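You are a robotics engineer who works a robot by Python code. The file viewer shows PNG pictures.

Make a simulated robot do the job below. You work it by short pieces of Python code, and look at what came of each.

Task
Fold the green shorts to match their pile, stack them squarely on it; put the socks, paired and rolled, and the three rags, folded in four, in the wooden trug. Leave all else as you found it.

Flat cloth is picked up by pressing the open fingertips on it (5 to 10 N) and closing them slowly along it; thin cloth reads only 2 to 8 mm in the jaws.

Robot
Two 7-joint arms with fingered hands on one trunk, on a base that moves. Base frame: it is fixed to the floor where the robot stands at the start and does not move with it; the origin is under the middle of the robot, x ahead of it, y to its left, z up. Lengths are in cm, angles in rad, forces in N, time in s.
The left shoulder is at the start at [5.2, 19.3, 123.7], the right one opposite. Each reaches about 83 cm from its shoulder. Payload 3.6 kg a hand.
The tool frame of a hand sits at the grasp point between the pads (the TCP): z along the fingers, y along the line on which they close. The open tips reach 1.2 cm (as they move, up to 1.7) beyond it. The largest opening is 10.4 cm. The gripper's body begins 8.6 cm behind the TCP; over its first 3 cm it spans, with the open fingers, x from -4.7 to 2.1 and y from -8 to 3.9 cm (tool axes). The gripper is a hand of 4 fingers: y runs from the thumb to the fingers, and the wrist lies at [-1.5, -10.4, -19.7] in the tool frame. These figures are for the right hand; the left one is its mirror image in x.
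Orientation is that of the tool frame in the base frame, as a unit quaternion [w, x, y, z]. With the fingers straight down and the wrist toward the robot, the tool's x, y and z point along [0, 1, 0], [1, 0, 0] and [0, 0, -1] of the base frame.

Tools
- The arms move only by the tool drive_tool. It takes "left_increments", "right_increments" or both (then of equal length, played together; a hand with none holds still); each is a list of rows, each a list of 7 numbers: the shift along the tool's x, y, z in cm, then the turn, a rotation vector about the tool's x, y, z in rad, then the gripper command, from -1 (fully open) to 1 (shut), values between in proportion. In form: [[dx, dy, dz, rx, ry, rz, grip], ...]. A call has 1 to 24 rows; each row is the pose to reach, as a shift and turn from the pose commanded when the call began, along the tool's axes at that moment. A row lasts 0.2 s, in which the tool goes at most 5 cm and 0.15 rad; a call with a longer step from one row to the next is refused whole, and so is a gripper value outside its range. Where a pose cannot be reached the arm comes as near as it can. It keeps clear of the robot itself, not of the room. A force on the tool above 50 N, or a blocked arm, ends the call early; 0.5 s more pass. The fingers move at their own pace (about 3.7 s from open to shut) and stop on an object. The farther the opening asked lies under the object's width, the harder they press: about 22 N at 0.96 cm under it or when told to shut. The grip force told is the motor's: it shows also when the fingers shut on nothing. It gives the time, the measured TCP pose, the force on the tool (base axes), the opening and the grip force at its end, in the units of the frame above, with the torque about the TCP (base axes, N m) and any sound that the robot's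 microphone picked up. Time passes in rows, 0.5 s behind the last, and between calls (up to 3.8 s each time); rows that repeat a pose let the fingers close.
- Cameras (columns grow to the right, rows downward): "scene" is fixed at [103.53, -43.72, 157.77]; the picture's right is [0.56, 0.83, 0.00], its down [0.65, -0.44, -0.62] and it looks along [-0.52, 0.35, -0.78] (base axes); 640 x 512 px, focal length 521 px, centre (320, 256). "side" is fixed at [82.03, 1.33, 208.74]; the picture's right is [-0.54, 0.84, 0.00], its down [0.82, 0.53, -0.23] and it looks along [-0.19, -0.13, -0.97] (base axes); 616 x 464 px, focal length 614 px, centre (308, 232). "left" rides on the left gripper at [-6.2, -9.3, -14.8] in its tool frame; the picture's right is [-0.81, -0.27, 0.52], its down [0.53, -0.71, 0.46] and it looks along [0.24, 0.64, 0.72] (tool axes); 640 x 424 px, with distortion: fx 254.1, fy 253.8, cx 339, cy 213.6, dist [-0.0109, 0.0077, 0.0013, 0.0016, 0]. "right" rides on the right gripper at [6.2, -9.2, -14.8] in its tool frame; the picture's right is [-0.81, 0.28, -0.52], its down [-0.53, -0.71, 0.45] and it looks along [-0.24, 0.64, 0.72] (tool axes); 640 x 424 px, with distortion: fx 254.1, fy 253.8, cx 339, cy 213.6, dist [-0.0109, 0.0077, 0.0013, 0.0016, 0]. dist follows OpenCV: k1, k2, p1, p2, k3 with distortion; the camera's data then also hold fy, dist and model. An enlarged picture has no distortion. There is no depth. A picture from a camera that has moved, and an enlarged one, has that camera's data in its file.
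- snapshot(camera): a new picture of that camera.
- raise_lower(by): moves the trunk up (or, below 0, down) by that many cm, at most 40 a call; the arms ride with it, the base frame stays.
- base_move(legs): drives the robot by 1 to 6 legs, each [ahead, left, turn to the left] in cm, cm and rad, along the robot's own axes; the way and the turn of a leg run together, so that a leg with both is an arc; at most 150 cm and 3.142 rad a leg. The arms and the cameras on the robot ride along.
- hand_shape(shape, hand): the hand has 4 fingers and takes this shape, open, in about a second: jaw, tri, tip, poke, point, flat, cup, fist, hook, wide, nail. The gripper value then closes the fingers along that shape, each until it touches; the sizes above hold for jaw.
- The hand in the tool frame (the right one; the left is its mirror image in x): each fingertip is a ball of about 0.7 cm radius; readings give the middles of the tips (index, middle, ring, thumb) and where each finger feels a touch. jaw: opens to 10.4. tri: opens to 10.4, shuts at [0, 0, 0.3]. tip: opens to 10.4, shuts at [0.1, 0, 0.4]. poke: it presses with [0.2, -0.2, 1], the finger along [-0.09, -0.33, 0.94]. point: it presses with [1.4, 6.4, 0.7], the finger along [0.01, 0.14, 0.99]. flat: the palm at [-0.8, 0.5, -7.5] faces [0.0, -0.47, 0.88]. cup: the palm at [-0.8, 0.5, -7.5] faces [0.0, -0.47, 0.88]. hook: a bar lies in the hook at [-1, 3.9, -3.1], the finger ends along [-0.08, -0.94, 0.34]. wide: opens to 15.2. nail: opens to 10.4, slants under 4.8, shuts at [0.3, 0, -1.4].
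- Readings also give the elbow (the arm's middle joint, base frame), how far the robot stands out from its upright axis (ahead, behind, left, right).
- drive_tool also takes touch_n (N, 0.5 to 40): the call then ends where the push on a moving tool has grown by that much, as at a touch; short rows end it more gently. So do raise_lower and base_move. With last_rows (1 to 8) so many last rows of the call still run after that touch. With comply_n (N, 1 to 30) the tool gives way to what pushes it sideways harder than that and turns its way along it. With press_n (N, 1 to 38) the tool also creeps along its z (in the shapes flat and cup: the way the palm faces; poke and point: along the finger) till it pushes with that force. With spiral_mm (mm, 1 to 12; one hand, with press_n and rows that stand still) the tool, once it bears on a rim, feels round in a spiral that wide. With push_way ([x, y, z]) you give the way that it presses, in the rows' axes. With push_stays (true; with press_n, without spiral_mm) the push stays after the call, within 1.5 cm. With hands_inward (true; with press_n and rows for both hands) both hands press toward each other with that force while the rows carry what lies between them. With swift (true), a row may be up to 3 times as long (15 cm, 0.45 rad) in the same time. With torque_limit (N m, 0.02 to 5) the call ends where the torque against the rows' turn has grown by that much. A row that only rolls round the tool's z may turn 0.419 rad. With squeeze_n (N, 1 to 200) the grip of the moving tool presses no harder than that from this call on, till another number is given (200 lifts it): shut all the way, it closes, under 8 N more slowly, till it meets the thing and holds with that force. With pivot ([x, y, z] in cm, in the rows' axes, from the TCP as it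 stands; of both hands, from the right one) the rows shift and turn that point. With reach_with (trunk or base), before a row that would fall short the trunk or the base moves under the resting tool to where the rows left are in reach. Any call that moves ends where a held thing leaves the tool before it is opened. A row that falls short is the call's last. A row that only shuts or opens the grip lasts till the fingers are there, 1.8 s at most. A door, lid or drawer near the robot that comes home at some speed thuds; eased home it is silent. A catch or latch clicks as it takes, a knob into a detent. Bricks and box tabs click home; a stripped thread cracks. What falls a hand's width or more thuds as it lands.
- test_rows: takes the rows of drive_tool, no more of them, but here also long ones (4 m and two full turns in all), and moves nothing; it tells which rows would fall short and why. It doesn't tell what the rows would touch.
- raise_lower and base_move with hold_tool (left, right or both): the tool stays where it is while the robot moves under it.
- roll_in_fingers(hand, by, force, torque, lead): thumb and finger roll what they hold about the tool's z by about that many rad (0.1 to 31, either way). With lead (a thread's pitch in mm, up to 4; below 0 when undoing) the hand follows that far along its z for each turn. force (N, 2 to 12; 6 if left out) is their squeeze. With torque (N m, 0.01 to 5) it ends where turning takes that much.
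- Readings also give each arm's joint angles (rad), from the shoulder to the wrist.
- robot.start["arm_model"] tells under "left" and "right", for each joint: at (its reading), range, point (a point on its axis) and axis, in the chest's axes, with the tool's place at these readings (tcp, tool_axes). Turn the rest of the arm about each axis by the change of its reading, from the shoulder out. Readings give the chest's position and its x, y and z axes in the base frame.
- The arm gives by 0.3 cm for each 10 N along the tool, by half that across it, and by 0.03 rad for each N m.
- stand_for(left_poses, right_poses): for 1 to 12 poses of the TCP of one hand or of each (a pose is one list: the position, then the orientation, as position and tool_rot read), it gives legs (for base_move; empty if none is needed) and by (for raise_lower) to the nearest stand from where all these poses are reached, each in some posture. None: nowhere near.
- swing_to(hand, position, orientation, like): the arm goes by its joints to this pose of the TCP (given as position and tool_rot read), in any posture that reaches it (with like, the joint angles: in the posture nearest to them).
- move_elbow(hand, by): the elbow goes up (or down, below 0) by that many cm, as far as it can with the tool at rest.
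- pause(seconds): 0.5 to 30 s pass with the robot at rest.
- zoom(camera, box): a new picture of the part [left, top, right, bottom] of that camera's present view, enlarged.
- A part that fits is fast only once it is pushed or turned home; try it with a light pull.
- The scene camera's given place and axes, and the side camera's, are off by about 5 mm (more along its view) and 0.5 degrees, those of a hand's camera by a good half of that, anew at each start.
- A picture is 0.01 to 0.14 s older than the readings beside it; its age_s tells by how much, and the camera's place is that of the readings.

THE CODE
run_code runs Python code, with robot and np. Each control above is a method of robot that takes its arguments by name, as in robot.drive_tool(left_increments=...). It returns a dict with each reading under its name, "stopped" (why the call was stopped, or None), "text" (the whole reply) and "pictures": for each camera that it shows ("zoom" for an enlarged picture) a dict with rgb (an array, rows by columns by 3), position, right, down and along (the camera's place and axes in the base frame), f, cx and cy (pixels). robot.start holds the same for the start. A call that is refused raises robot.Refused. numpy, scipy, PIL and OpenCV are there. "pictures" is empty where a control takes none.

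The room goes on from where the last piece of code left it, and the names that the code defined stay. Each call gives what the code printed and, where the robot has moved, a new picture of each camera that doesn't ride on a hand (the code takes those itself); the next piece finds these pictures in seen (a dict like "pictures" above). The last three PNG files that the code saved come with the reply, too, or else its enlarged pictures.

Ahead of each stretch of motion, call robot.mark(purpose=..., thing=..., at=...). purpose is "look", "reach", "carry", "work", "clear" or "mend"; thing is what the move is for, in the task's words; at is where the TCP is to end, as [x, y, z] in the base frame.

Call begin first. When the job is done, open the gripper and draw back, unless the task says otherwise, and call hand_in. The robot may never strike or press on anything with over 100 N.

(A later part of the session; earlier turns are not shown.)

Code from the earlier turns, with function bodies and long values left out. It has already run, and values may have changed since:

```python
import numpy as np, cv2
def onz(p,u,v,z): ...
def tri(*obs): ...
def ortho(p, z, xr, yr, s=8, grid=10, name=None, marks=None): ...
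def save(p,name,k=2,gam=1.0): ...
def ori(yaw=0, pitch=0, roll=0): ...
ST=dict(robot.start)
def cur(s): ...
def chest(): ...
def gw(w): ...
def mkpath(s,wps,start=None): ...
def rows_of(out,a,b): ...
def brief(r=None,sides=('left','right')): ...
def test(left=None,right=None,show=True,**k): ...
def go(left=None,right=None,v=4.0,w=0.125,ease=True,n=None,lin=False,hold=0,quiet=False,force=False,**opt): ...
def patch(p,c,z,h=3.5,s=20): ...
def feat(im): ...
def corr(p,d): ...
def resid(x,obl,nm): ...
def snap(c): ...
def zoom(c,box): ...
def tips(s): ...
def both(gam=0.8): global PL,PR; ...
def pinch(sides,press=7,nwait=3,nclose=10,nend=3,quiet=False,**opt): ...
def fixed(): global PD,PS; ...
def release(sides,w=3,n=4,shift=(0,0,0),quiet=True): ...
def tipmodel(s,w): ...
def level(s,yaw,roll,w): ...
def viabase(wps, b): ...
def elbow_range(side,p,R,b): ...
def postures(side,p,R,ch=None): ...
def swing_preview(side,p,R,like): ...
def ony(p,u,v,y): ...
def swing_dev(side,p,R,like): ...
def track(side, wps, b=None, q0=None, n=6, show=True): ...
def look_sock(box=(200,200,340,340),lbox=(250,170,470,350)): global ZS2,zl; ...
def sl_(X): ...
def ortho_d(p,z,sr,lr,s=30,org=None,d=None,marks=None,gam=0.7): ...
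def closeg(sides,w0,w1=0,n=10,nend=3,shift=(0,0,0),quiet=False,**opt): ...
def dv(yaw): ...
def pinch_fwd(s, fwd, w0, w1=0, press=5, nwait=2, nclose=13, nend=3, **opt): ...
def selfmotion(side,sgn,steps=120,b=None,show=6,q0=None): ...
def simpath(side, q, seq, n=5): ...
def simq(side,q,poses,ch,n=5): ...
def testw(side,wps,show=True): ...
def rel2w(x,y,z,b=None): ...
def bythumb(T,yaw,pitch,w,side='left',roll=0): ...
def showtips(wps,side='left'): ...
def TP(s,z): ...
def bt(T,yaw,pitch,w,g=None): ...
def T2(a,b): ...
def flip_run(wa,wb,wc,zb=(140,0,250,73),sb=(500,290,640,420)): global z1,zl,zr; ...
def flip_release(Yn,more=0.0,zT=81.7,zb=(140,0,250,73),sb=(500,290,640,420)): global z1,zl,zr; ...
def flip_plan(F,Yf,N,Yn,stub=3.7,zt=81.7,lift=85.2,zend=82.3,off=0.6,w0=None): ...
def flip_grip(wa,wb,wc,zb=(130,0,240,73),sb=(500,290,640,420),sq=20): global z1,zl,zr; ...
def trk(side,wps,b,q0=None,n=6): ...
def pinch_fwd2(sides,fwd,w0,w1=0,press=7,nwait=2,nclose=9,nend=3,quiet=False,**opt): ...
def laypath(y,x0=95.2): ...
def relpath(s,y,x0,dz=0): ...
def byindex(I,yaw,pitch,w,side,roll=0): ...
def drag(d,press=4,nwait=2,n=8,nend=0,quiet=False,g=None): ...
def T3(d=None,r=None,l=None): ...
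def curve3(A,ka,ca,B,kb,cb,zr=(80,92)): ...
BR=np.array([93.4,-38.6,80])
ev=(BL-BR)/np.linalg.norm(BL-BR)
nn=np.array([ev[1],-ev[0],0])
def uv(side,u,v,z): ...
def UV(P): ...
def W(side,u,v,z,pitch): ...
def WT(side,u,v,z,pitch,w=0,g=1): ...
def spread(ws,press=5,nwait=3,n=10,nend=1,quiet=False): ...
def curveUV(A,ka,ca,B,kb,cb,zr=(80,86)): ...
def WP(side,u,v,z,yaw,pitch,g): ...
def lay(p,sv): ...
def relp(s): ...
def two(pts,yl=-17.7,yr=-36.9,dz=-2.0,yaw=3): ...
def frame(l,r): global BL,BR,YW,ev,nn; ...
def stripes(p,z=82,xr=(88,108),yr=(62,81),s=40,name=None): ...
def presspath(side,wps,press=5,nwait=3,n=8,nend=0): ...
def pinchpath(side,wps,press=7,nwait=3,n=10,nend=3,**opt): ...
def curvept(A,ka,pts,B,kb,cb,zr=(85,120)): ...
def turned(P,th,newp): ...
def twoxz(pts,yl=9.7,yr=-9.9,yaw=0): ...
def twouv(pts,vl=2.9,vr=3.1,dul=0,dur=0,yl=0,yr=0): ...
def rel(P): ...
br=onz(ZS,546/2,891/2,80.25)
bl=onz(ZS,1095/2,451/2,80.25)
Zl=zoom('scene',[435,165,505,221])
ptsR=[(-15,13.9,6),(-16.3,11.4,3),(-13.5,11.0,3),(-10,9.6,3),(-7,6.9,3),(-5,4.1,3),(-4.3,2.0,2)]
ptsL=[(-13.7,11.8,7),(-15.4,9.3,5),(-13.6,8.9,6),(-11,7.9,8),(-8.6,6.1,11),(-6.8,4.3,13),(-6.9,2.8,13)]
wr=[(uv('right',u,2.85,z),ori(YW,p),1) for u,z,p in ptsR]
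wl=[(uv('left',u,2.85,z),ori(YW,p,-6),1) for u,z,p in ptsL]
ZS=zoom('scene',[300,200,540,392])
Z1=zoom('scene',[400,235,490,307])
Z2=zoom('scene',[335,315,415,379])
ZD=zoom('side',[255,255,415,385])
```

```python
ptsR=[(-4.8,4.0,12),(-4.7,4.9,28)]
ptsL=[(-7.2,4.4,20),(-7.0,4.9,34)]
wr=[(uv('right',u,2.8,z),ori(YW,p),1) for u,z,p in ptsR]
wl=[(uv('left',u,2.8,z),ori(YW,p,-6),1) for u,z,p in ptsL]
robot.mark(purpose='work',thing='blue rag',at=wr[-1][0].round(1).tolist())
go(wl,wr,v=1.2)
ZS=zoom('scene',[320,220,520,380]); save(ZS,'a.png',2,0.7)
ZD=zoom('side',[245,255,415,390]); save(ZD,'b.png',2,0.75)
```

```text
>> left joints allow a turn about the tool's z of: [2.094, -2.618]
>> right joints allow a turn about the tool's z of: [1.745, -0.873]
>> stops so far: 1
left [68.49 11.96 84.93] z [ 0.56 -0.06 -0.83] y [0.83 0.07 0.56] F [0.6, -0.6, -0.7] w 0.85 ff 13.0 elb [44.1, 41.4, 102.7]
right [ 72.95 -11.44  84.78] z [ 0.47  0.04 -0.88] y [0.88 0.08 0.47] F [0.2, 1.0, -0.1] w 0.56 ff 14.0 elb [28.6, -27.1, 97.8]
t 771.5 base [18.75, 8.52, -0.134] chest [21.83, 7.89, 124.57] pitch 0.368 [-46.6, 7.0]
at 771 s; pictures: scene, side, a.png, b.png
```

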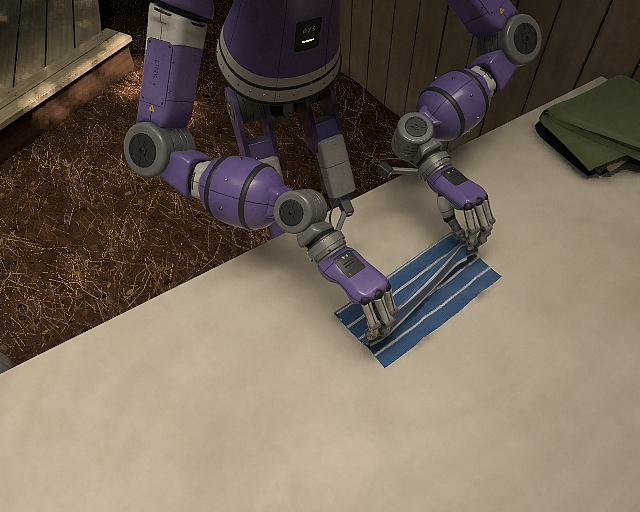

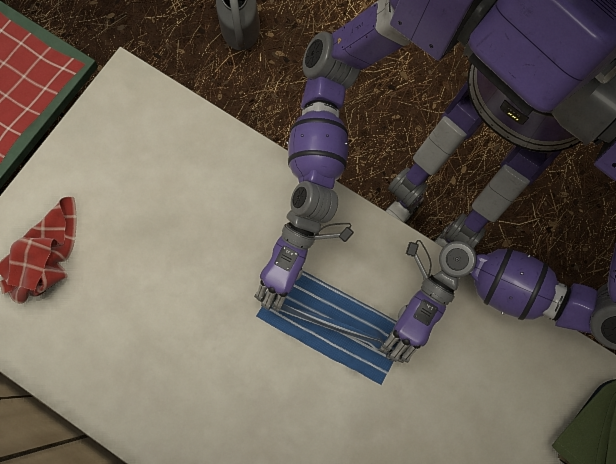

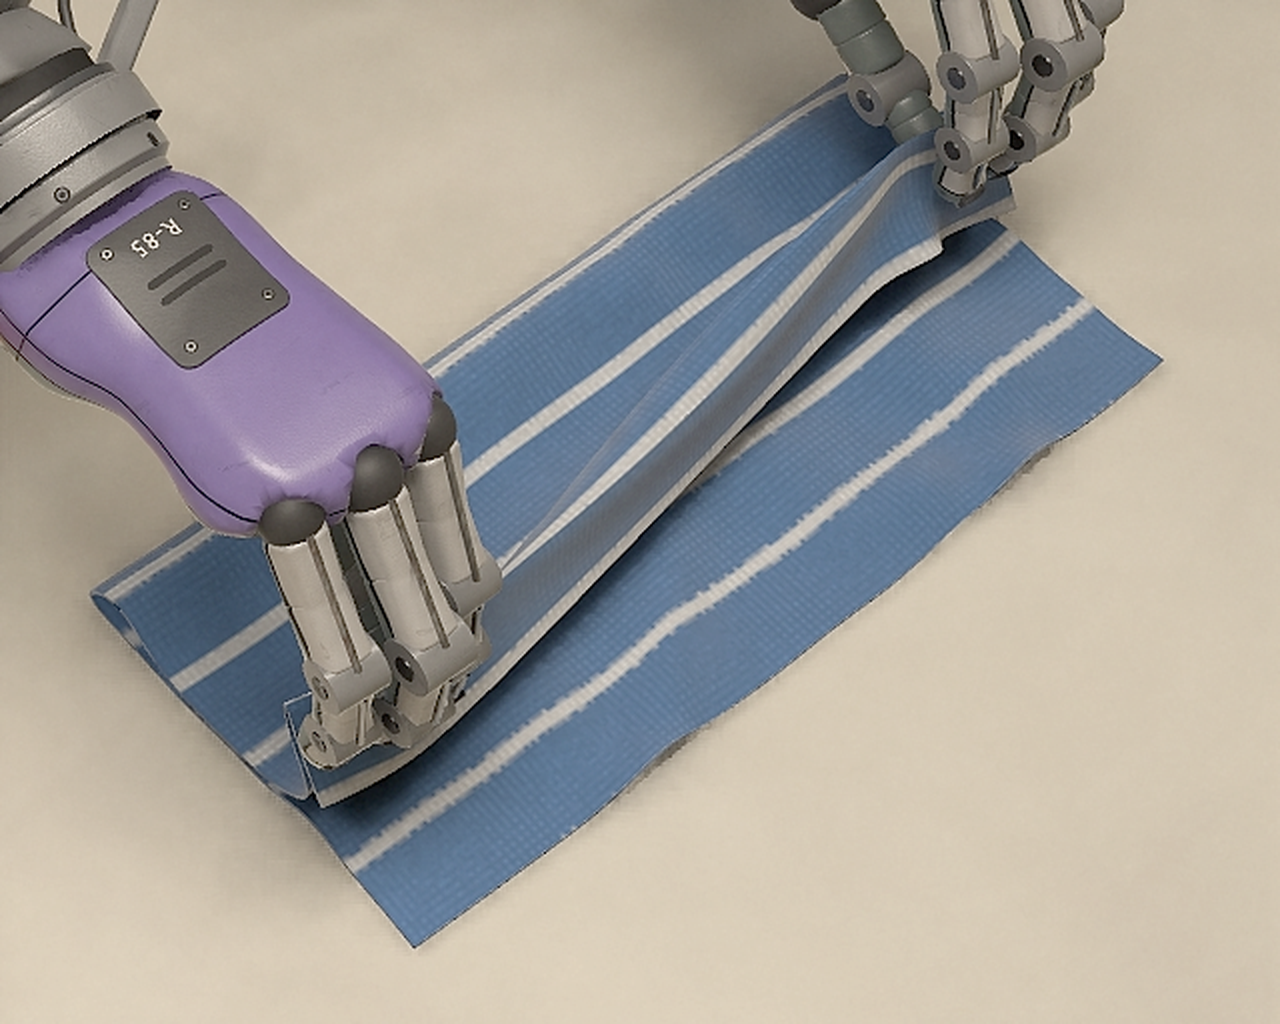

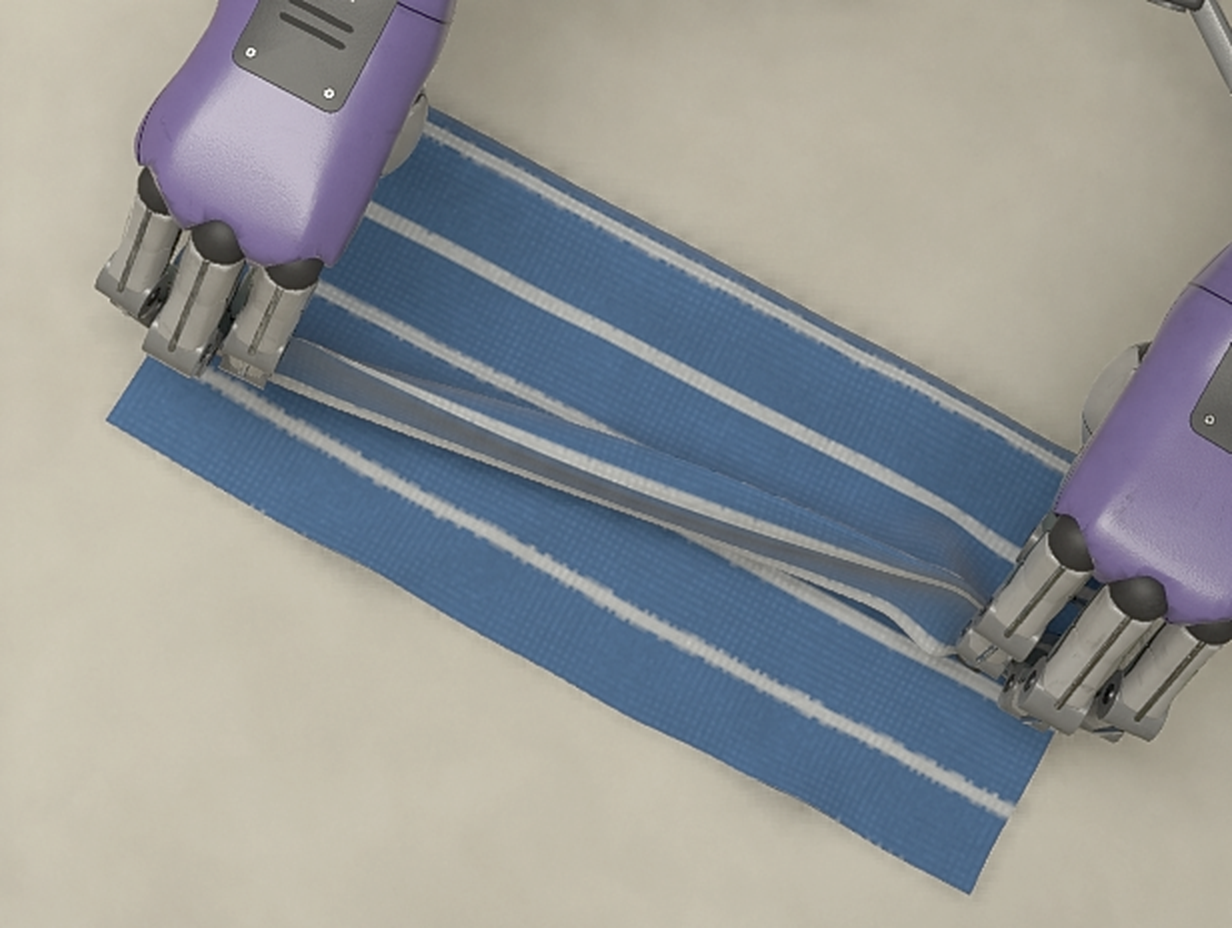

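```python
def toUV(P): d=np.array(P)-BR; return np.array([d@nn,d@ev]).round(2)
for nm,pts,z in (('corners',[(107,420),(971,893)],80.25),('s9',[(300,440),(600,598),(900,757)],80.25),('fold',[(440,113),(750,280),(1060,450)],80.9),('s5',[(440,135),(750,302),(1050,458)],81.3),('s4',[(380,214),(700,376),(950,513)],80.8),('s3',[(330,292),(600,424)],80.8)):
    print(nm,[toUV(onz(ZD,a/2,b/2,z)) for a,b in pts])
both(0.7)
print('hem R',tri((ZS,322/2,806/2),(ZS,322/2,806/2)) if False else [toUV(onz(ZS,322/2,806/2,z)) for z in (82,82.5,83)])
print('hem mid',[ (z,toUV(onz(ZS,700/2,472/2,z)),toUV(onz(ZD,640/2,522/2,z))) for z in (81,81.5,82,82.5)])
```

```text
corners [array([-0.17,  0.16]), array([ 0.05, 29.39])]
s9 [array([-2.37,  5.6 ]), array([-2.44, 15.77]), array([-2.48, 25.79])]
fold [array([-13.07,   4.7 ]), array([-12.95,  15.4 ]), array([-12.75,  25.96])]
s5 [array([-12.42,   5.05]), array([-12.3,  15.7]), array([-12.34,  25.76])]
s4 [array([-9.49,  4.54]), array([-9.67, 15.39]), array([-9.54, 23.87])]
s3 [array([-6.68,  4.32]), array([-6.98, 13.38])]
hem R [array([-3.85,  0.11]), array([-3.67, -0.11]), array([-3.49, -0.32])]
hem mid [(81, array([-5.21, 15.67]), array([-4.94, 15.79])), (81.5, array([-5.02, 15.35]), array([-4.9 , 15.78])), (82, array([-4.84, 15.04]), array([-4.86, 15.78])), (82.5, array([-4.66, 14.73]), array([-4.82, 15.77]))]
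at 771 s; pictures: a.png, b.png
```

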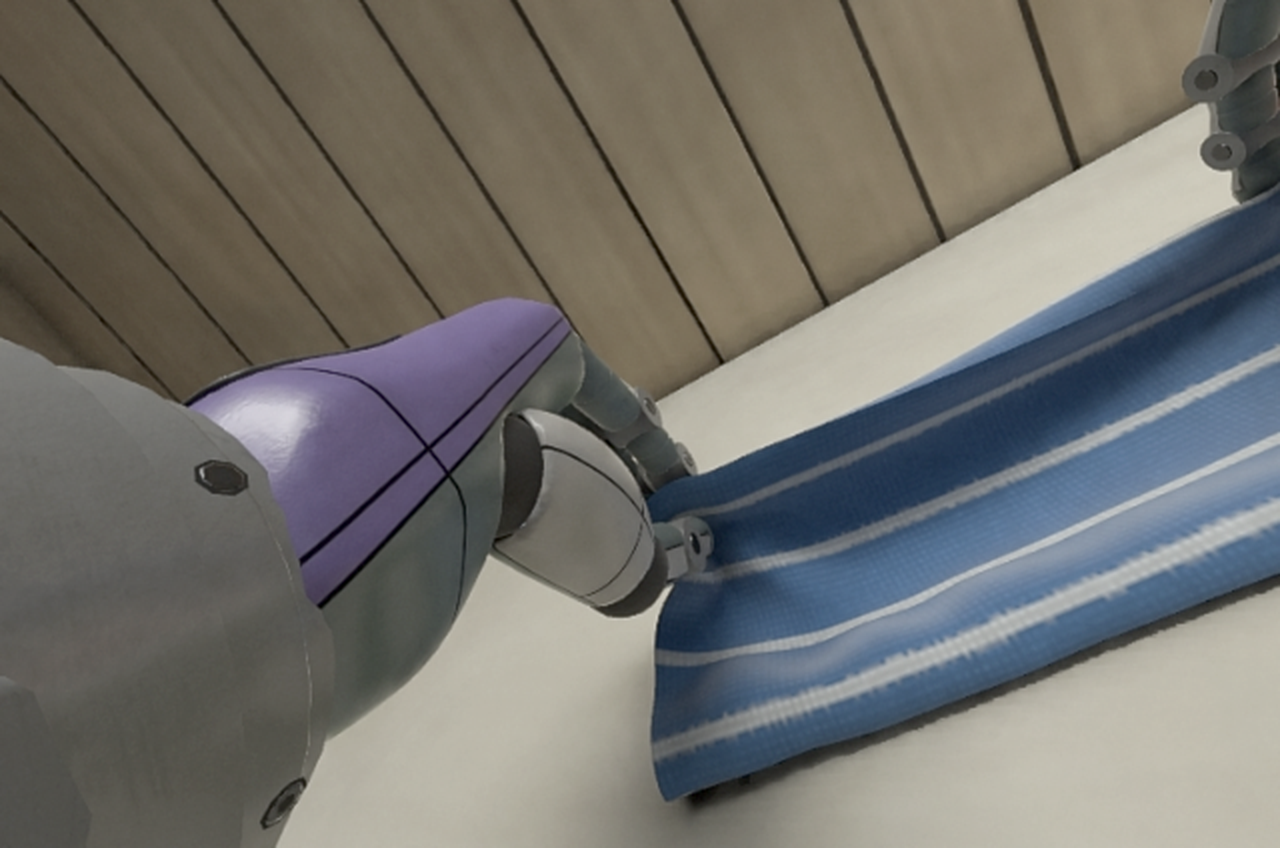

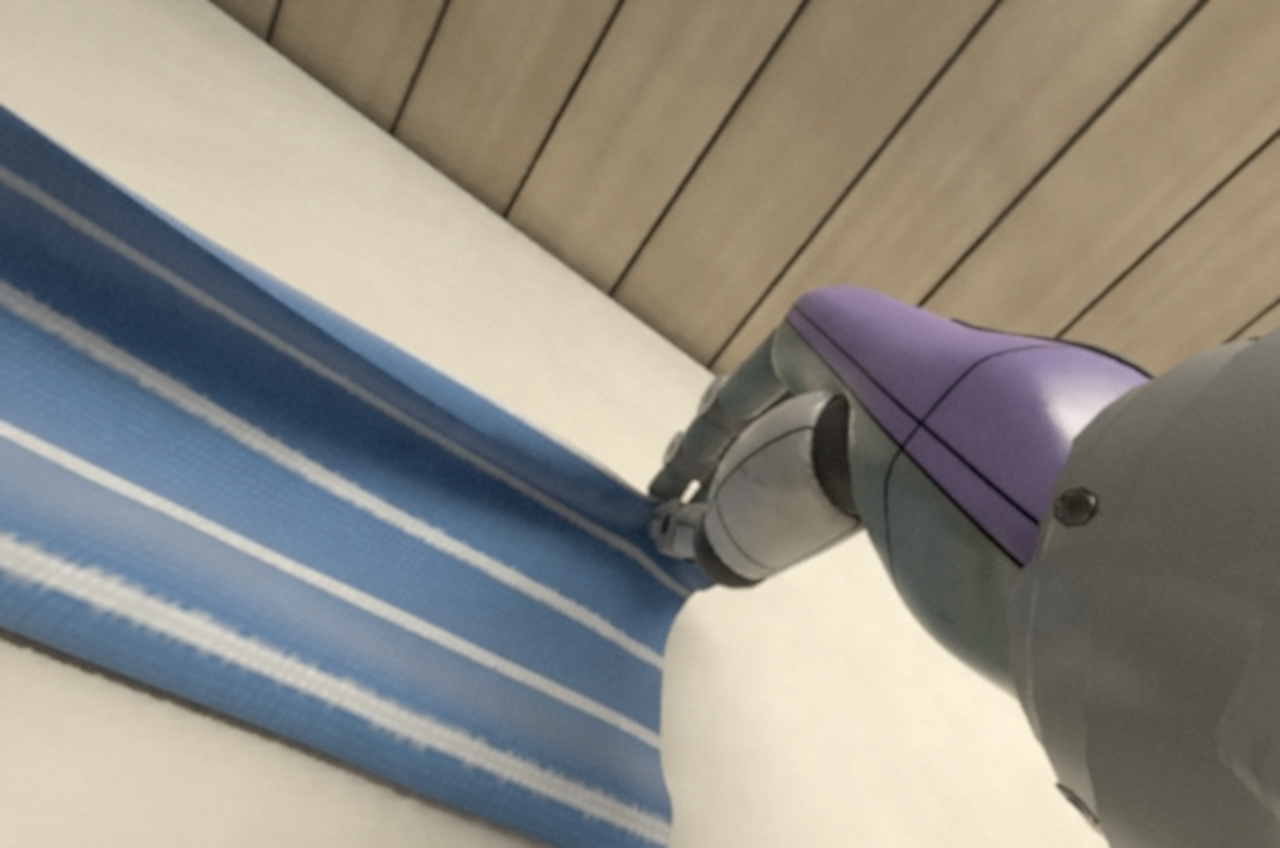

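```python
ptsR=[(-7.5,7.2,22),(-11.5,9.6,15),(-14.2,9.4,12),(-13.2,7.1,17),(-10.3,5.5,25),(-7.0,5.0,30)]
ptsL=[(-9.5,6.7,27),(-12.2,7.8,19),(-14.2,7.5,15),(-13.6,6.0,20),(-11.7,5.2,28),(-9.3,5.0,34)]
wr=[(uv('right',u,2.92,z),ori(YW,p),1) for u,z,p in ptsR]
wl=[(uv('left',u,2.92,z),ori(YW,p,-6),1) for u,z,p in ptsL]
robot.mark(purpose='work',thing='blue rag',at=wr[-1][0].round(1).tolist())
go(wl,wr,v=1.6)
ZS=zoom('scene',[310,210,510,370]); save(ZS,'a.png',2,0.7)
ZD=zoom('side',[245,255,415,390]); save(ZD,'b.png',2,0.75)
```

```text
>> left joints allow a turn about the tool's z of: [2.094, -2.443]
>> right joints allow a turn about the tool's z of: [1.745, -5.411]
>> stops so far: 1
left [66.26 11.71 84.95] z [ 0.57 -0.05 -0.82] y [0.82 0.08 0.56] F [0.4, 0.4, -0.4] w 0.85 ff 12.6 elb [43.4, 41.3, 102.1]
right [ 70.63 -11.5   84.98] z [ 0.49  0.05 -0.87] y [0.86 0.07 0.5 ] F [0.1, 0.2, -0.1] w 0.45 ff 13.8 elb [26.2, -28.0, 97.8]
t 775.0 base [18.75, 8.52, -0.134] chest [21.81, 7.89, 124.62] pitch 0.367 [-46.6, 7.0]
at 775 s; pictures: scene, side, a.png, b.png
```

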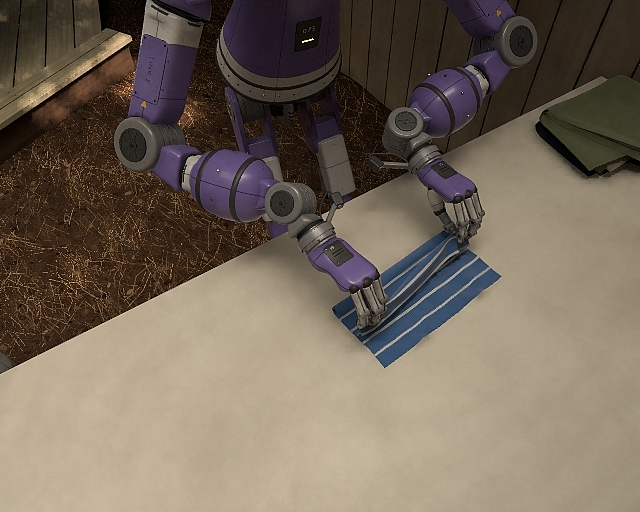

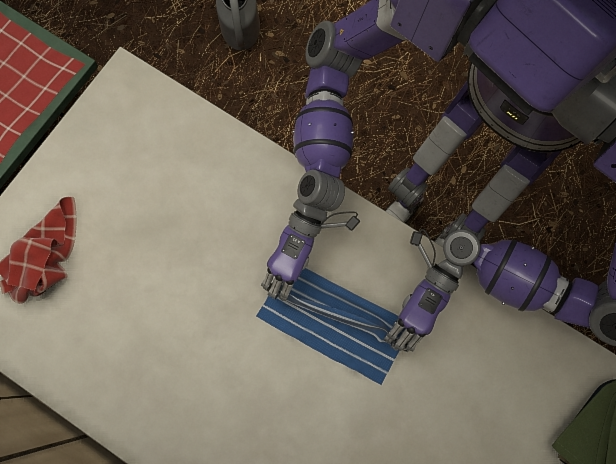

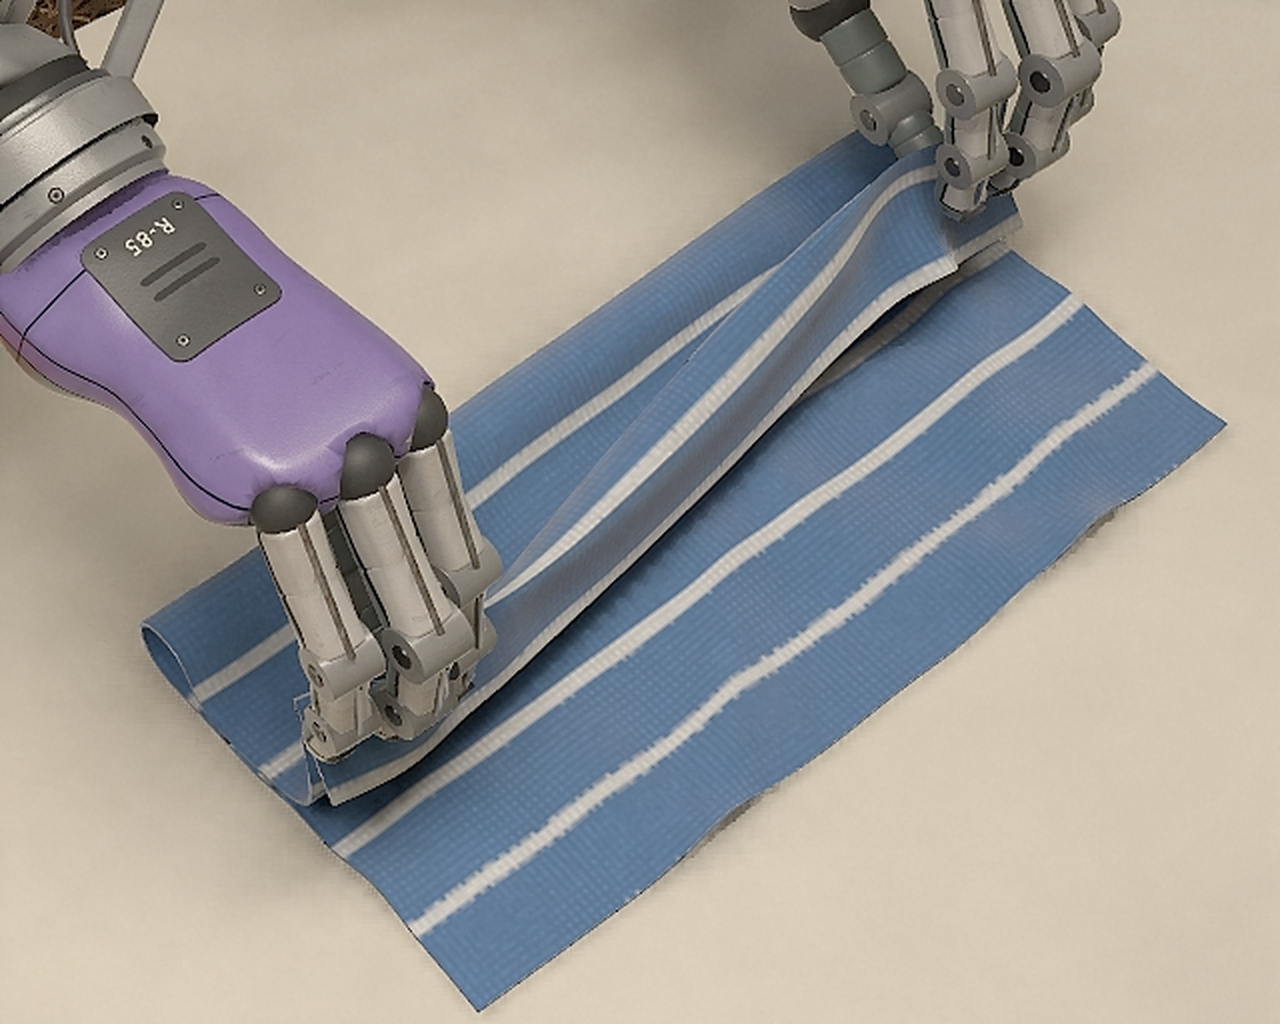

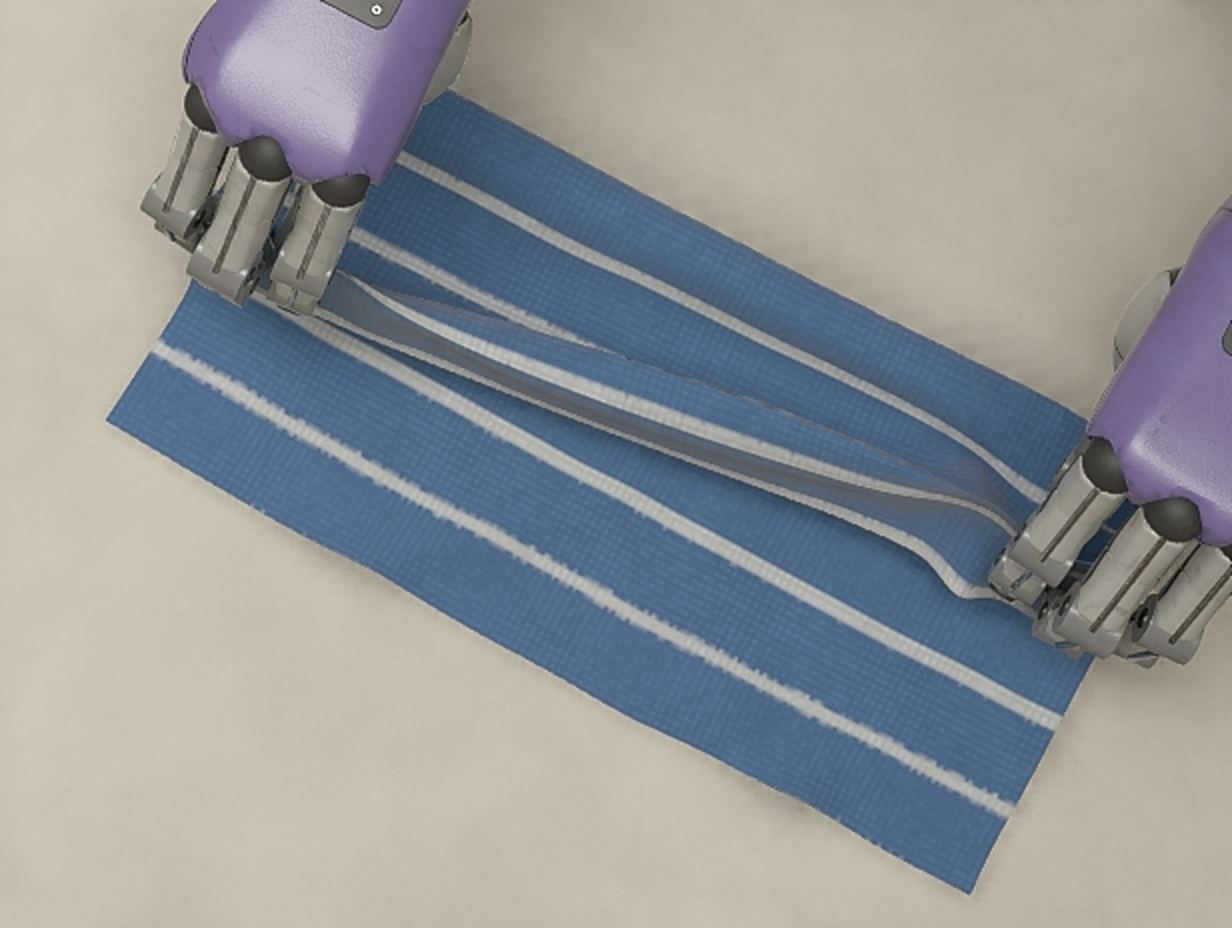

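```python
print('s4',[toUV(onz(ZD,a/2,b/2,80.9)) for a,b in[(410,162),(700,306),(950,432)]])
yv=cur('right')[1].apply([0,1,0])
robot.mark(purpose='clear',thing='blue rag',at=(cur('right')[0]+yv*2.9).round(1).tolist())
release(['left','right'],w=5,n=9,shift=yv*2.9+[0,0,0.2],quiet=False)
ZS=zoom('scene',[310,210,530,386]); save(ZS,'a.png',2,0.7)
ZD=zoom('side',[245,255,415,390]); save(ZD,'b.png',2,0.75)
```

```text
s4 [array([-11.31,   4.6 ]), array([-11.54,  14.42]), array([-11.69,  22.8 ])]
>> left joints allow a turn about the tool's z of: [2.094, -2.269]
>> right joints allow a turn about the tool's z of: [1.745, -0.873]
>> stops so far: 1
left [68.81 11.93 86.6 ] z [ 0.56 -0.05 -0.82] y [0.82 0.08 0.56] F [-0.1, 0.2, -0.4] w 4.88 ff 0.1 elb [44.7, 41.5, 103.3]
right [ 73.13 -11.29  86.59] z [ 0.49  0.05 -0.87] y [0.87 0.08 0.49] F [0.2, 0.1, 0.0] w 4.93 ff 0.1 elb [28.8, -27.8, 98.3]
t 777.2 base [18.75, 8.52, -0.134] chest [21.82, 7.9, 124.59] pitch 0.368 [-46.6, 7.0]
at 777 s; pictures: scene, side, a.png, b.png
```

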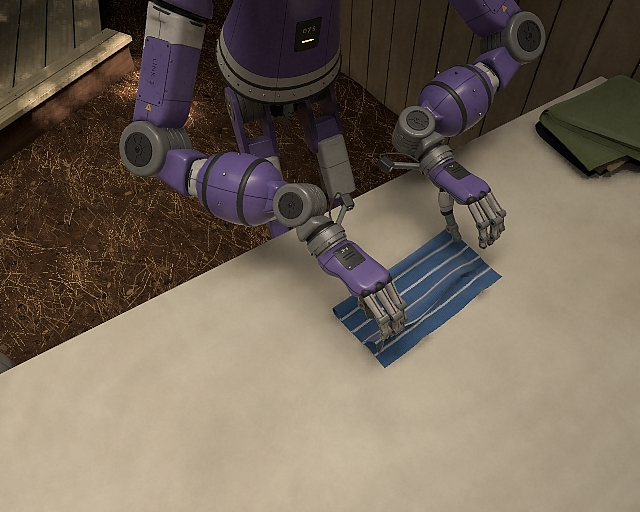

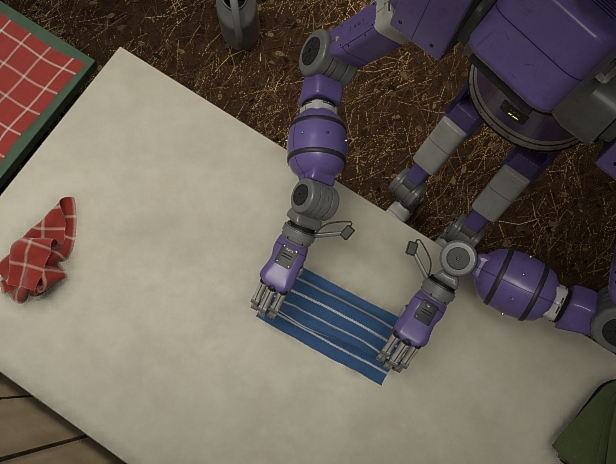

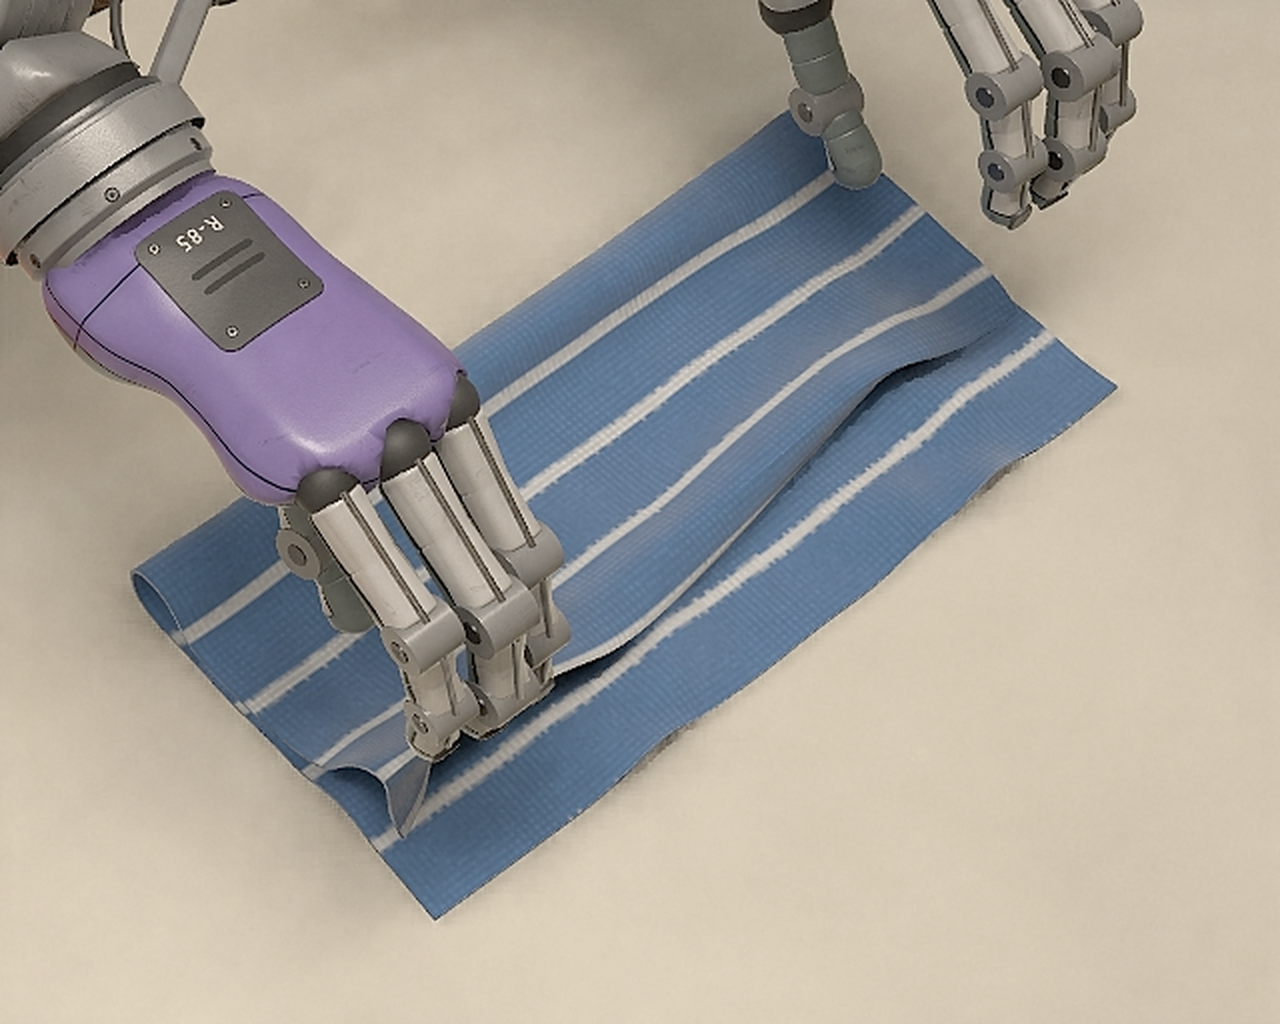

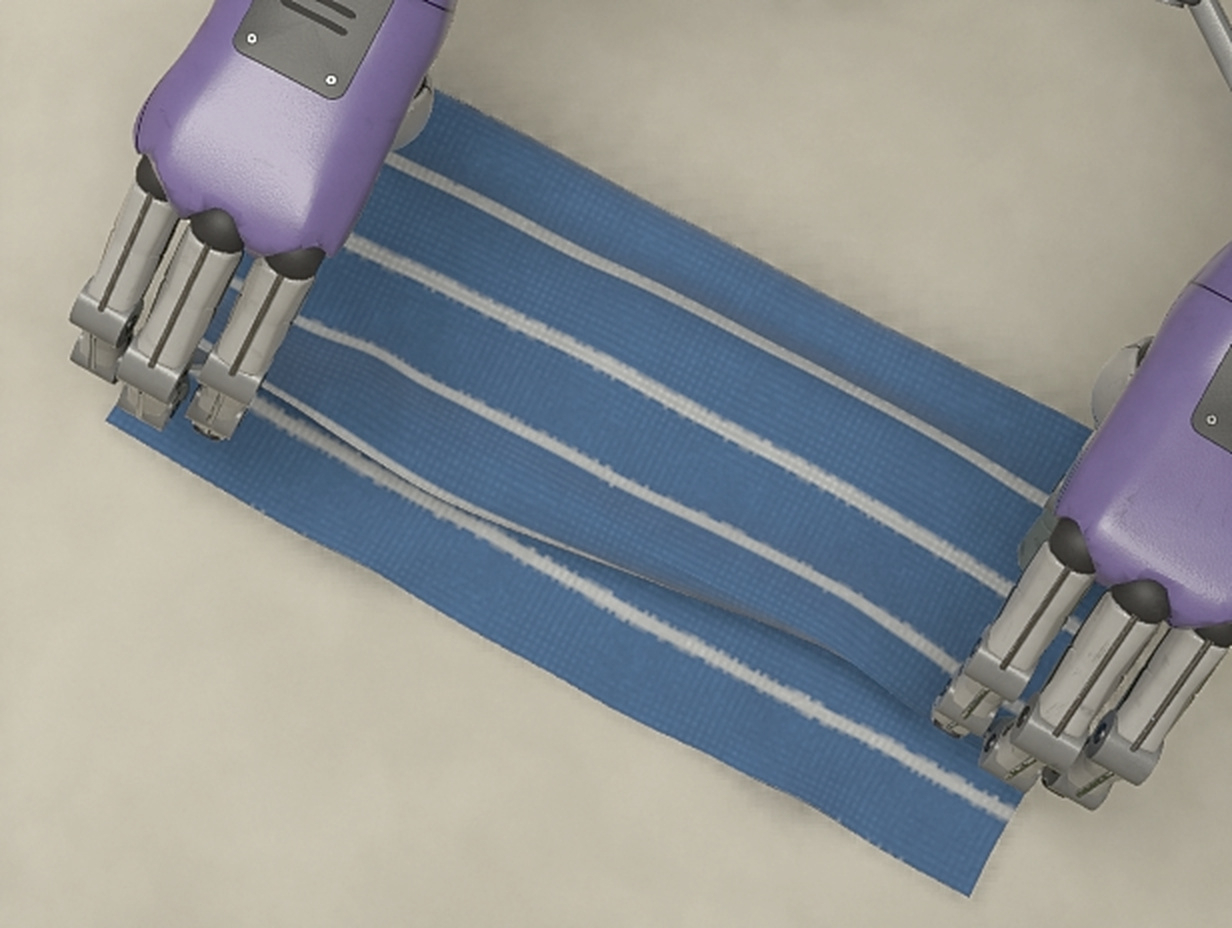

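```python
for nm,pts,z in (('fold',[(450,95),(750,250),(1080,428)],80.9),('s4',[(400,162),(700,306),(1030,490)],80.9),('s2',[(310,325),(600,470),(940,655)],80.9),('front',[(420,488),(640,573),(820,648),(900,700)],81)):
    print(nm,[toUV(onz(ZD,a/2,b/2,z)) for a,b in pts])
print('fold ends',toUV(onz(ZS,131/2,578/2,81)),toUV(onz(ZS,790/2,112/2,81.2)))
W=2.9
gl=(uv('left',-11.5,4.3,1.9),ori(YW,2,0),gw(W)); gr=(uv('right',-11.35,4.3,1.9),ori(YW,2,0),gw(W))
for s,g in(('left',gl),('right',gr)): print([toUV(t) for t in g[0]+g[1].apply(tipmodel(s,W))])
wl=[(uv('left',-10,4,5.5),ori(YW,14,-2),gw(3.4)),gl]; wr=[(uv('right',-9,4,5.5),ori(YW,12),gw(3.4)),gr]
print(test(wl,wr,v=2))
```

```text
fold [array([-13.71,   4.71]), array([-13.76,  14.99]), array([-13.62,  26.2 ])]
s4 [array([-11.17,   4.33]), array([-11.54,  14.42]), array([-11.26,  25.68])]
s2 [array([-5.51,  4.27]), array([-5.76, 14.02]), array([-5.64, 25.46])]
front [array([-2.75,  9.5 ]), array([-3.6 , 16.48]), array([-4.15, 22.21]), array([-3.91, 24.99])]
fold ends [-13.59   0.29] [-13.58  29.11]
[array([-9.29, 24.4 ]), array([-9.29, 26.15]), array([-9.25, 27.73]), array([-13.69,  25.03])]
[array([-9.14,  4.93]), array([-9.14,  3.18]), array([-9.1,  1.6]), array([-13.54,   4.3 ])]
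N 6 | every row is in reach
True
at 777 s; pictures: scene, side
```

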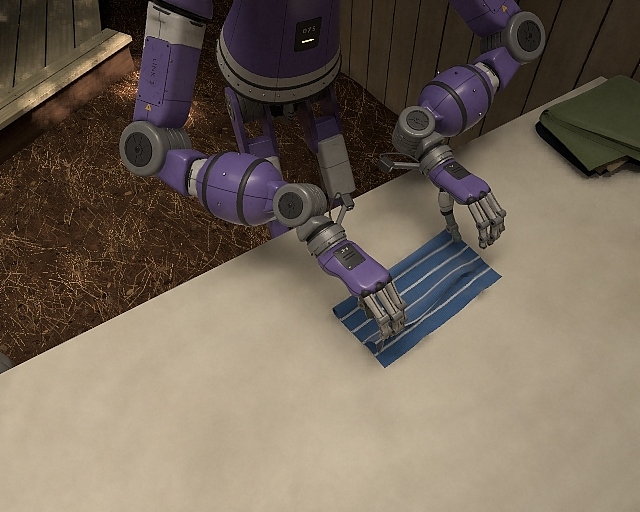

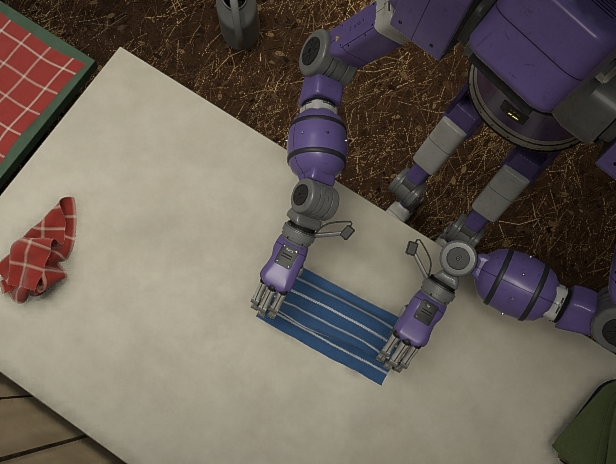

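```python
W=2.8
gl=(uv('left',-10.7,4.3,1.85),ori(YW,2,0),gw(W)); gr=(uv('right',-10.6,4.3,1.85),ori(YW,2,0),gw(W))
wl=[(uv('left',-10,4,5),ori(YW,10,-2),gw(3.0)),gl]; wr=[(uv('right',-9.7,4,5),ori(YW,9),gw(3.0)),gr]
robot.mark(purpose='mend',thing='blue rag',at=gr[0].round(1).tolist())
go(wl,wr,v=1.6,quiet=True)
pinch(['left','right'],press=7,squeeze_n=16)
print(np.round(ST['left_fingertips'],2),np.round(ST['right_fingertips'],2))
both(0.7)
ZS=zoom('scene',[300,200,520,376]); save(ZS,'c.png',2,0.7)
```

```text
>> left_mean force: [0.3, 0.68, 6.08]
>> right_mean force: [-0.23, -0.31, 6.18]
>> left joints allow a turn about the tool's z of: [1.396, -0.873]
>> right joints allow a turn about the tool's z of: [1.396, -3.142]
>> stops so far: 1
left [65.03 10.2  81.19] z [ 0.04 -0.   -1.  ] y [1.   0.09 0.04] F [0.6, 1.5, 5.7] w 0.58 ff 16.2 elb [46.5, 38.7, 103.2]
right [ 67.11 -10.43  81.26] z [ 0.05  0.01 -1.  ] y [0.99 0.09 0.05] F [0.7, -0.4, 7.7] w 0.47 ff 16.2 elb [31.7, -28.8, 100.1]
t 784.4 base [18.75, 8.52, -0.134] chest [21.72, 7.92, 124.62] pitch 0.366 [-46.6, 7.0]
[[-0.75  0.82  0.47]
 [ 1.04  0.9   0.31]
 [ 2.81  0.52  0.  ]
 [-0.12 -0.73  0.04]] [[ 0.53  0.74  0.49]
 [-1.06  0.94  0.36]
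 [-2.73  0.44  0.07]
 [ 0.09 -0.49  0.14]]
at 784 s; pictures: scene, side, a.png, b.png, c.png
```

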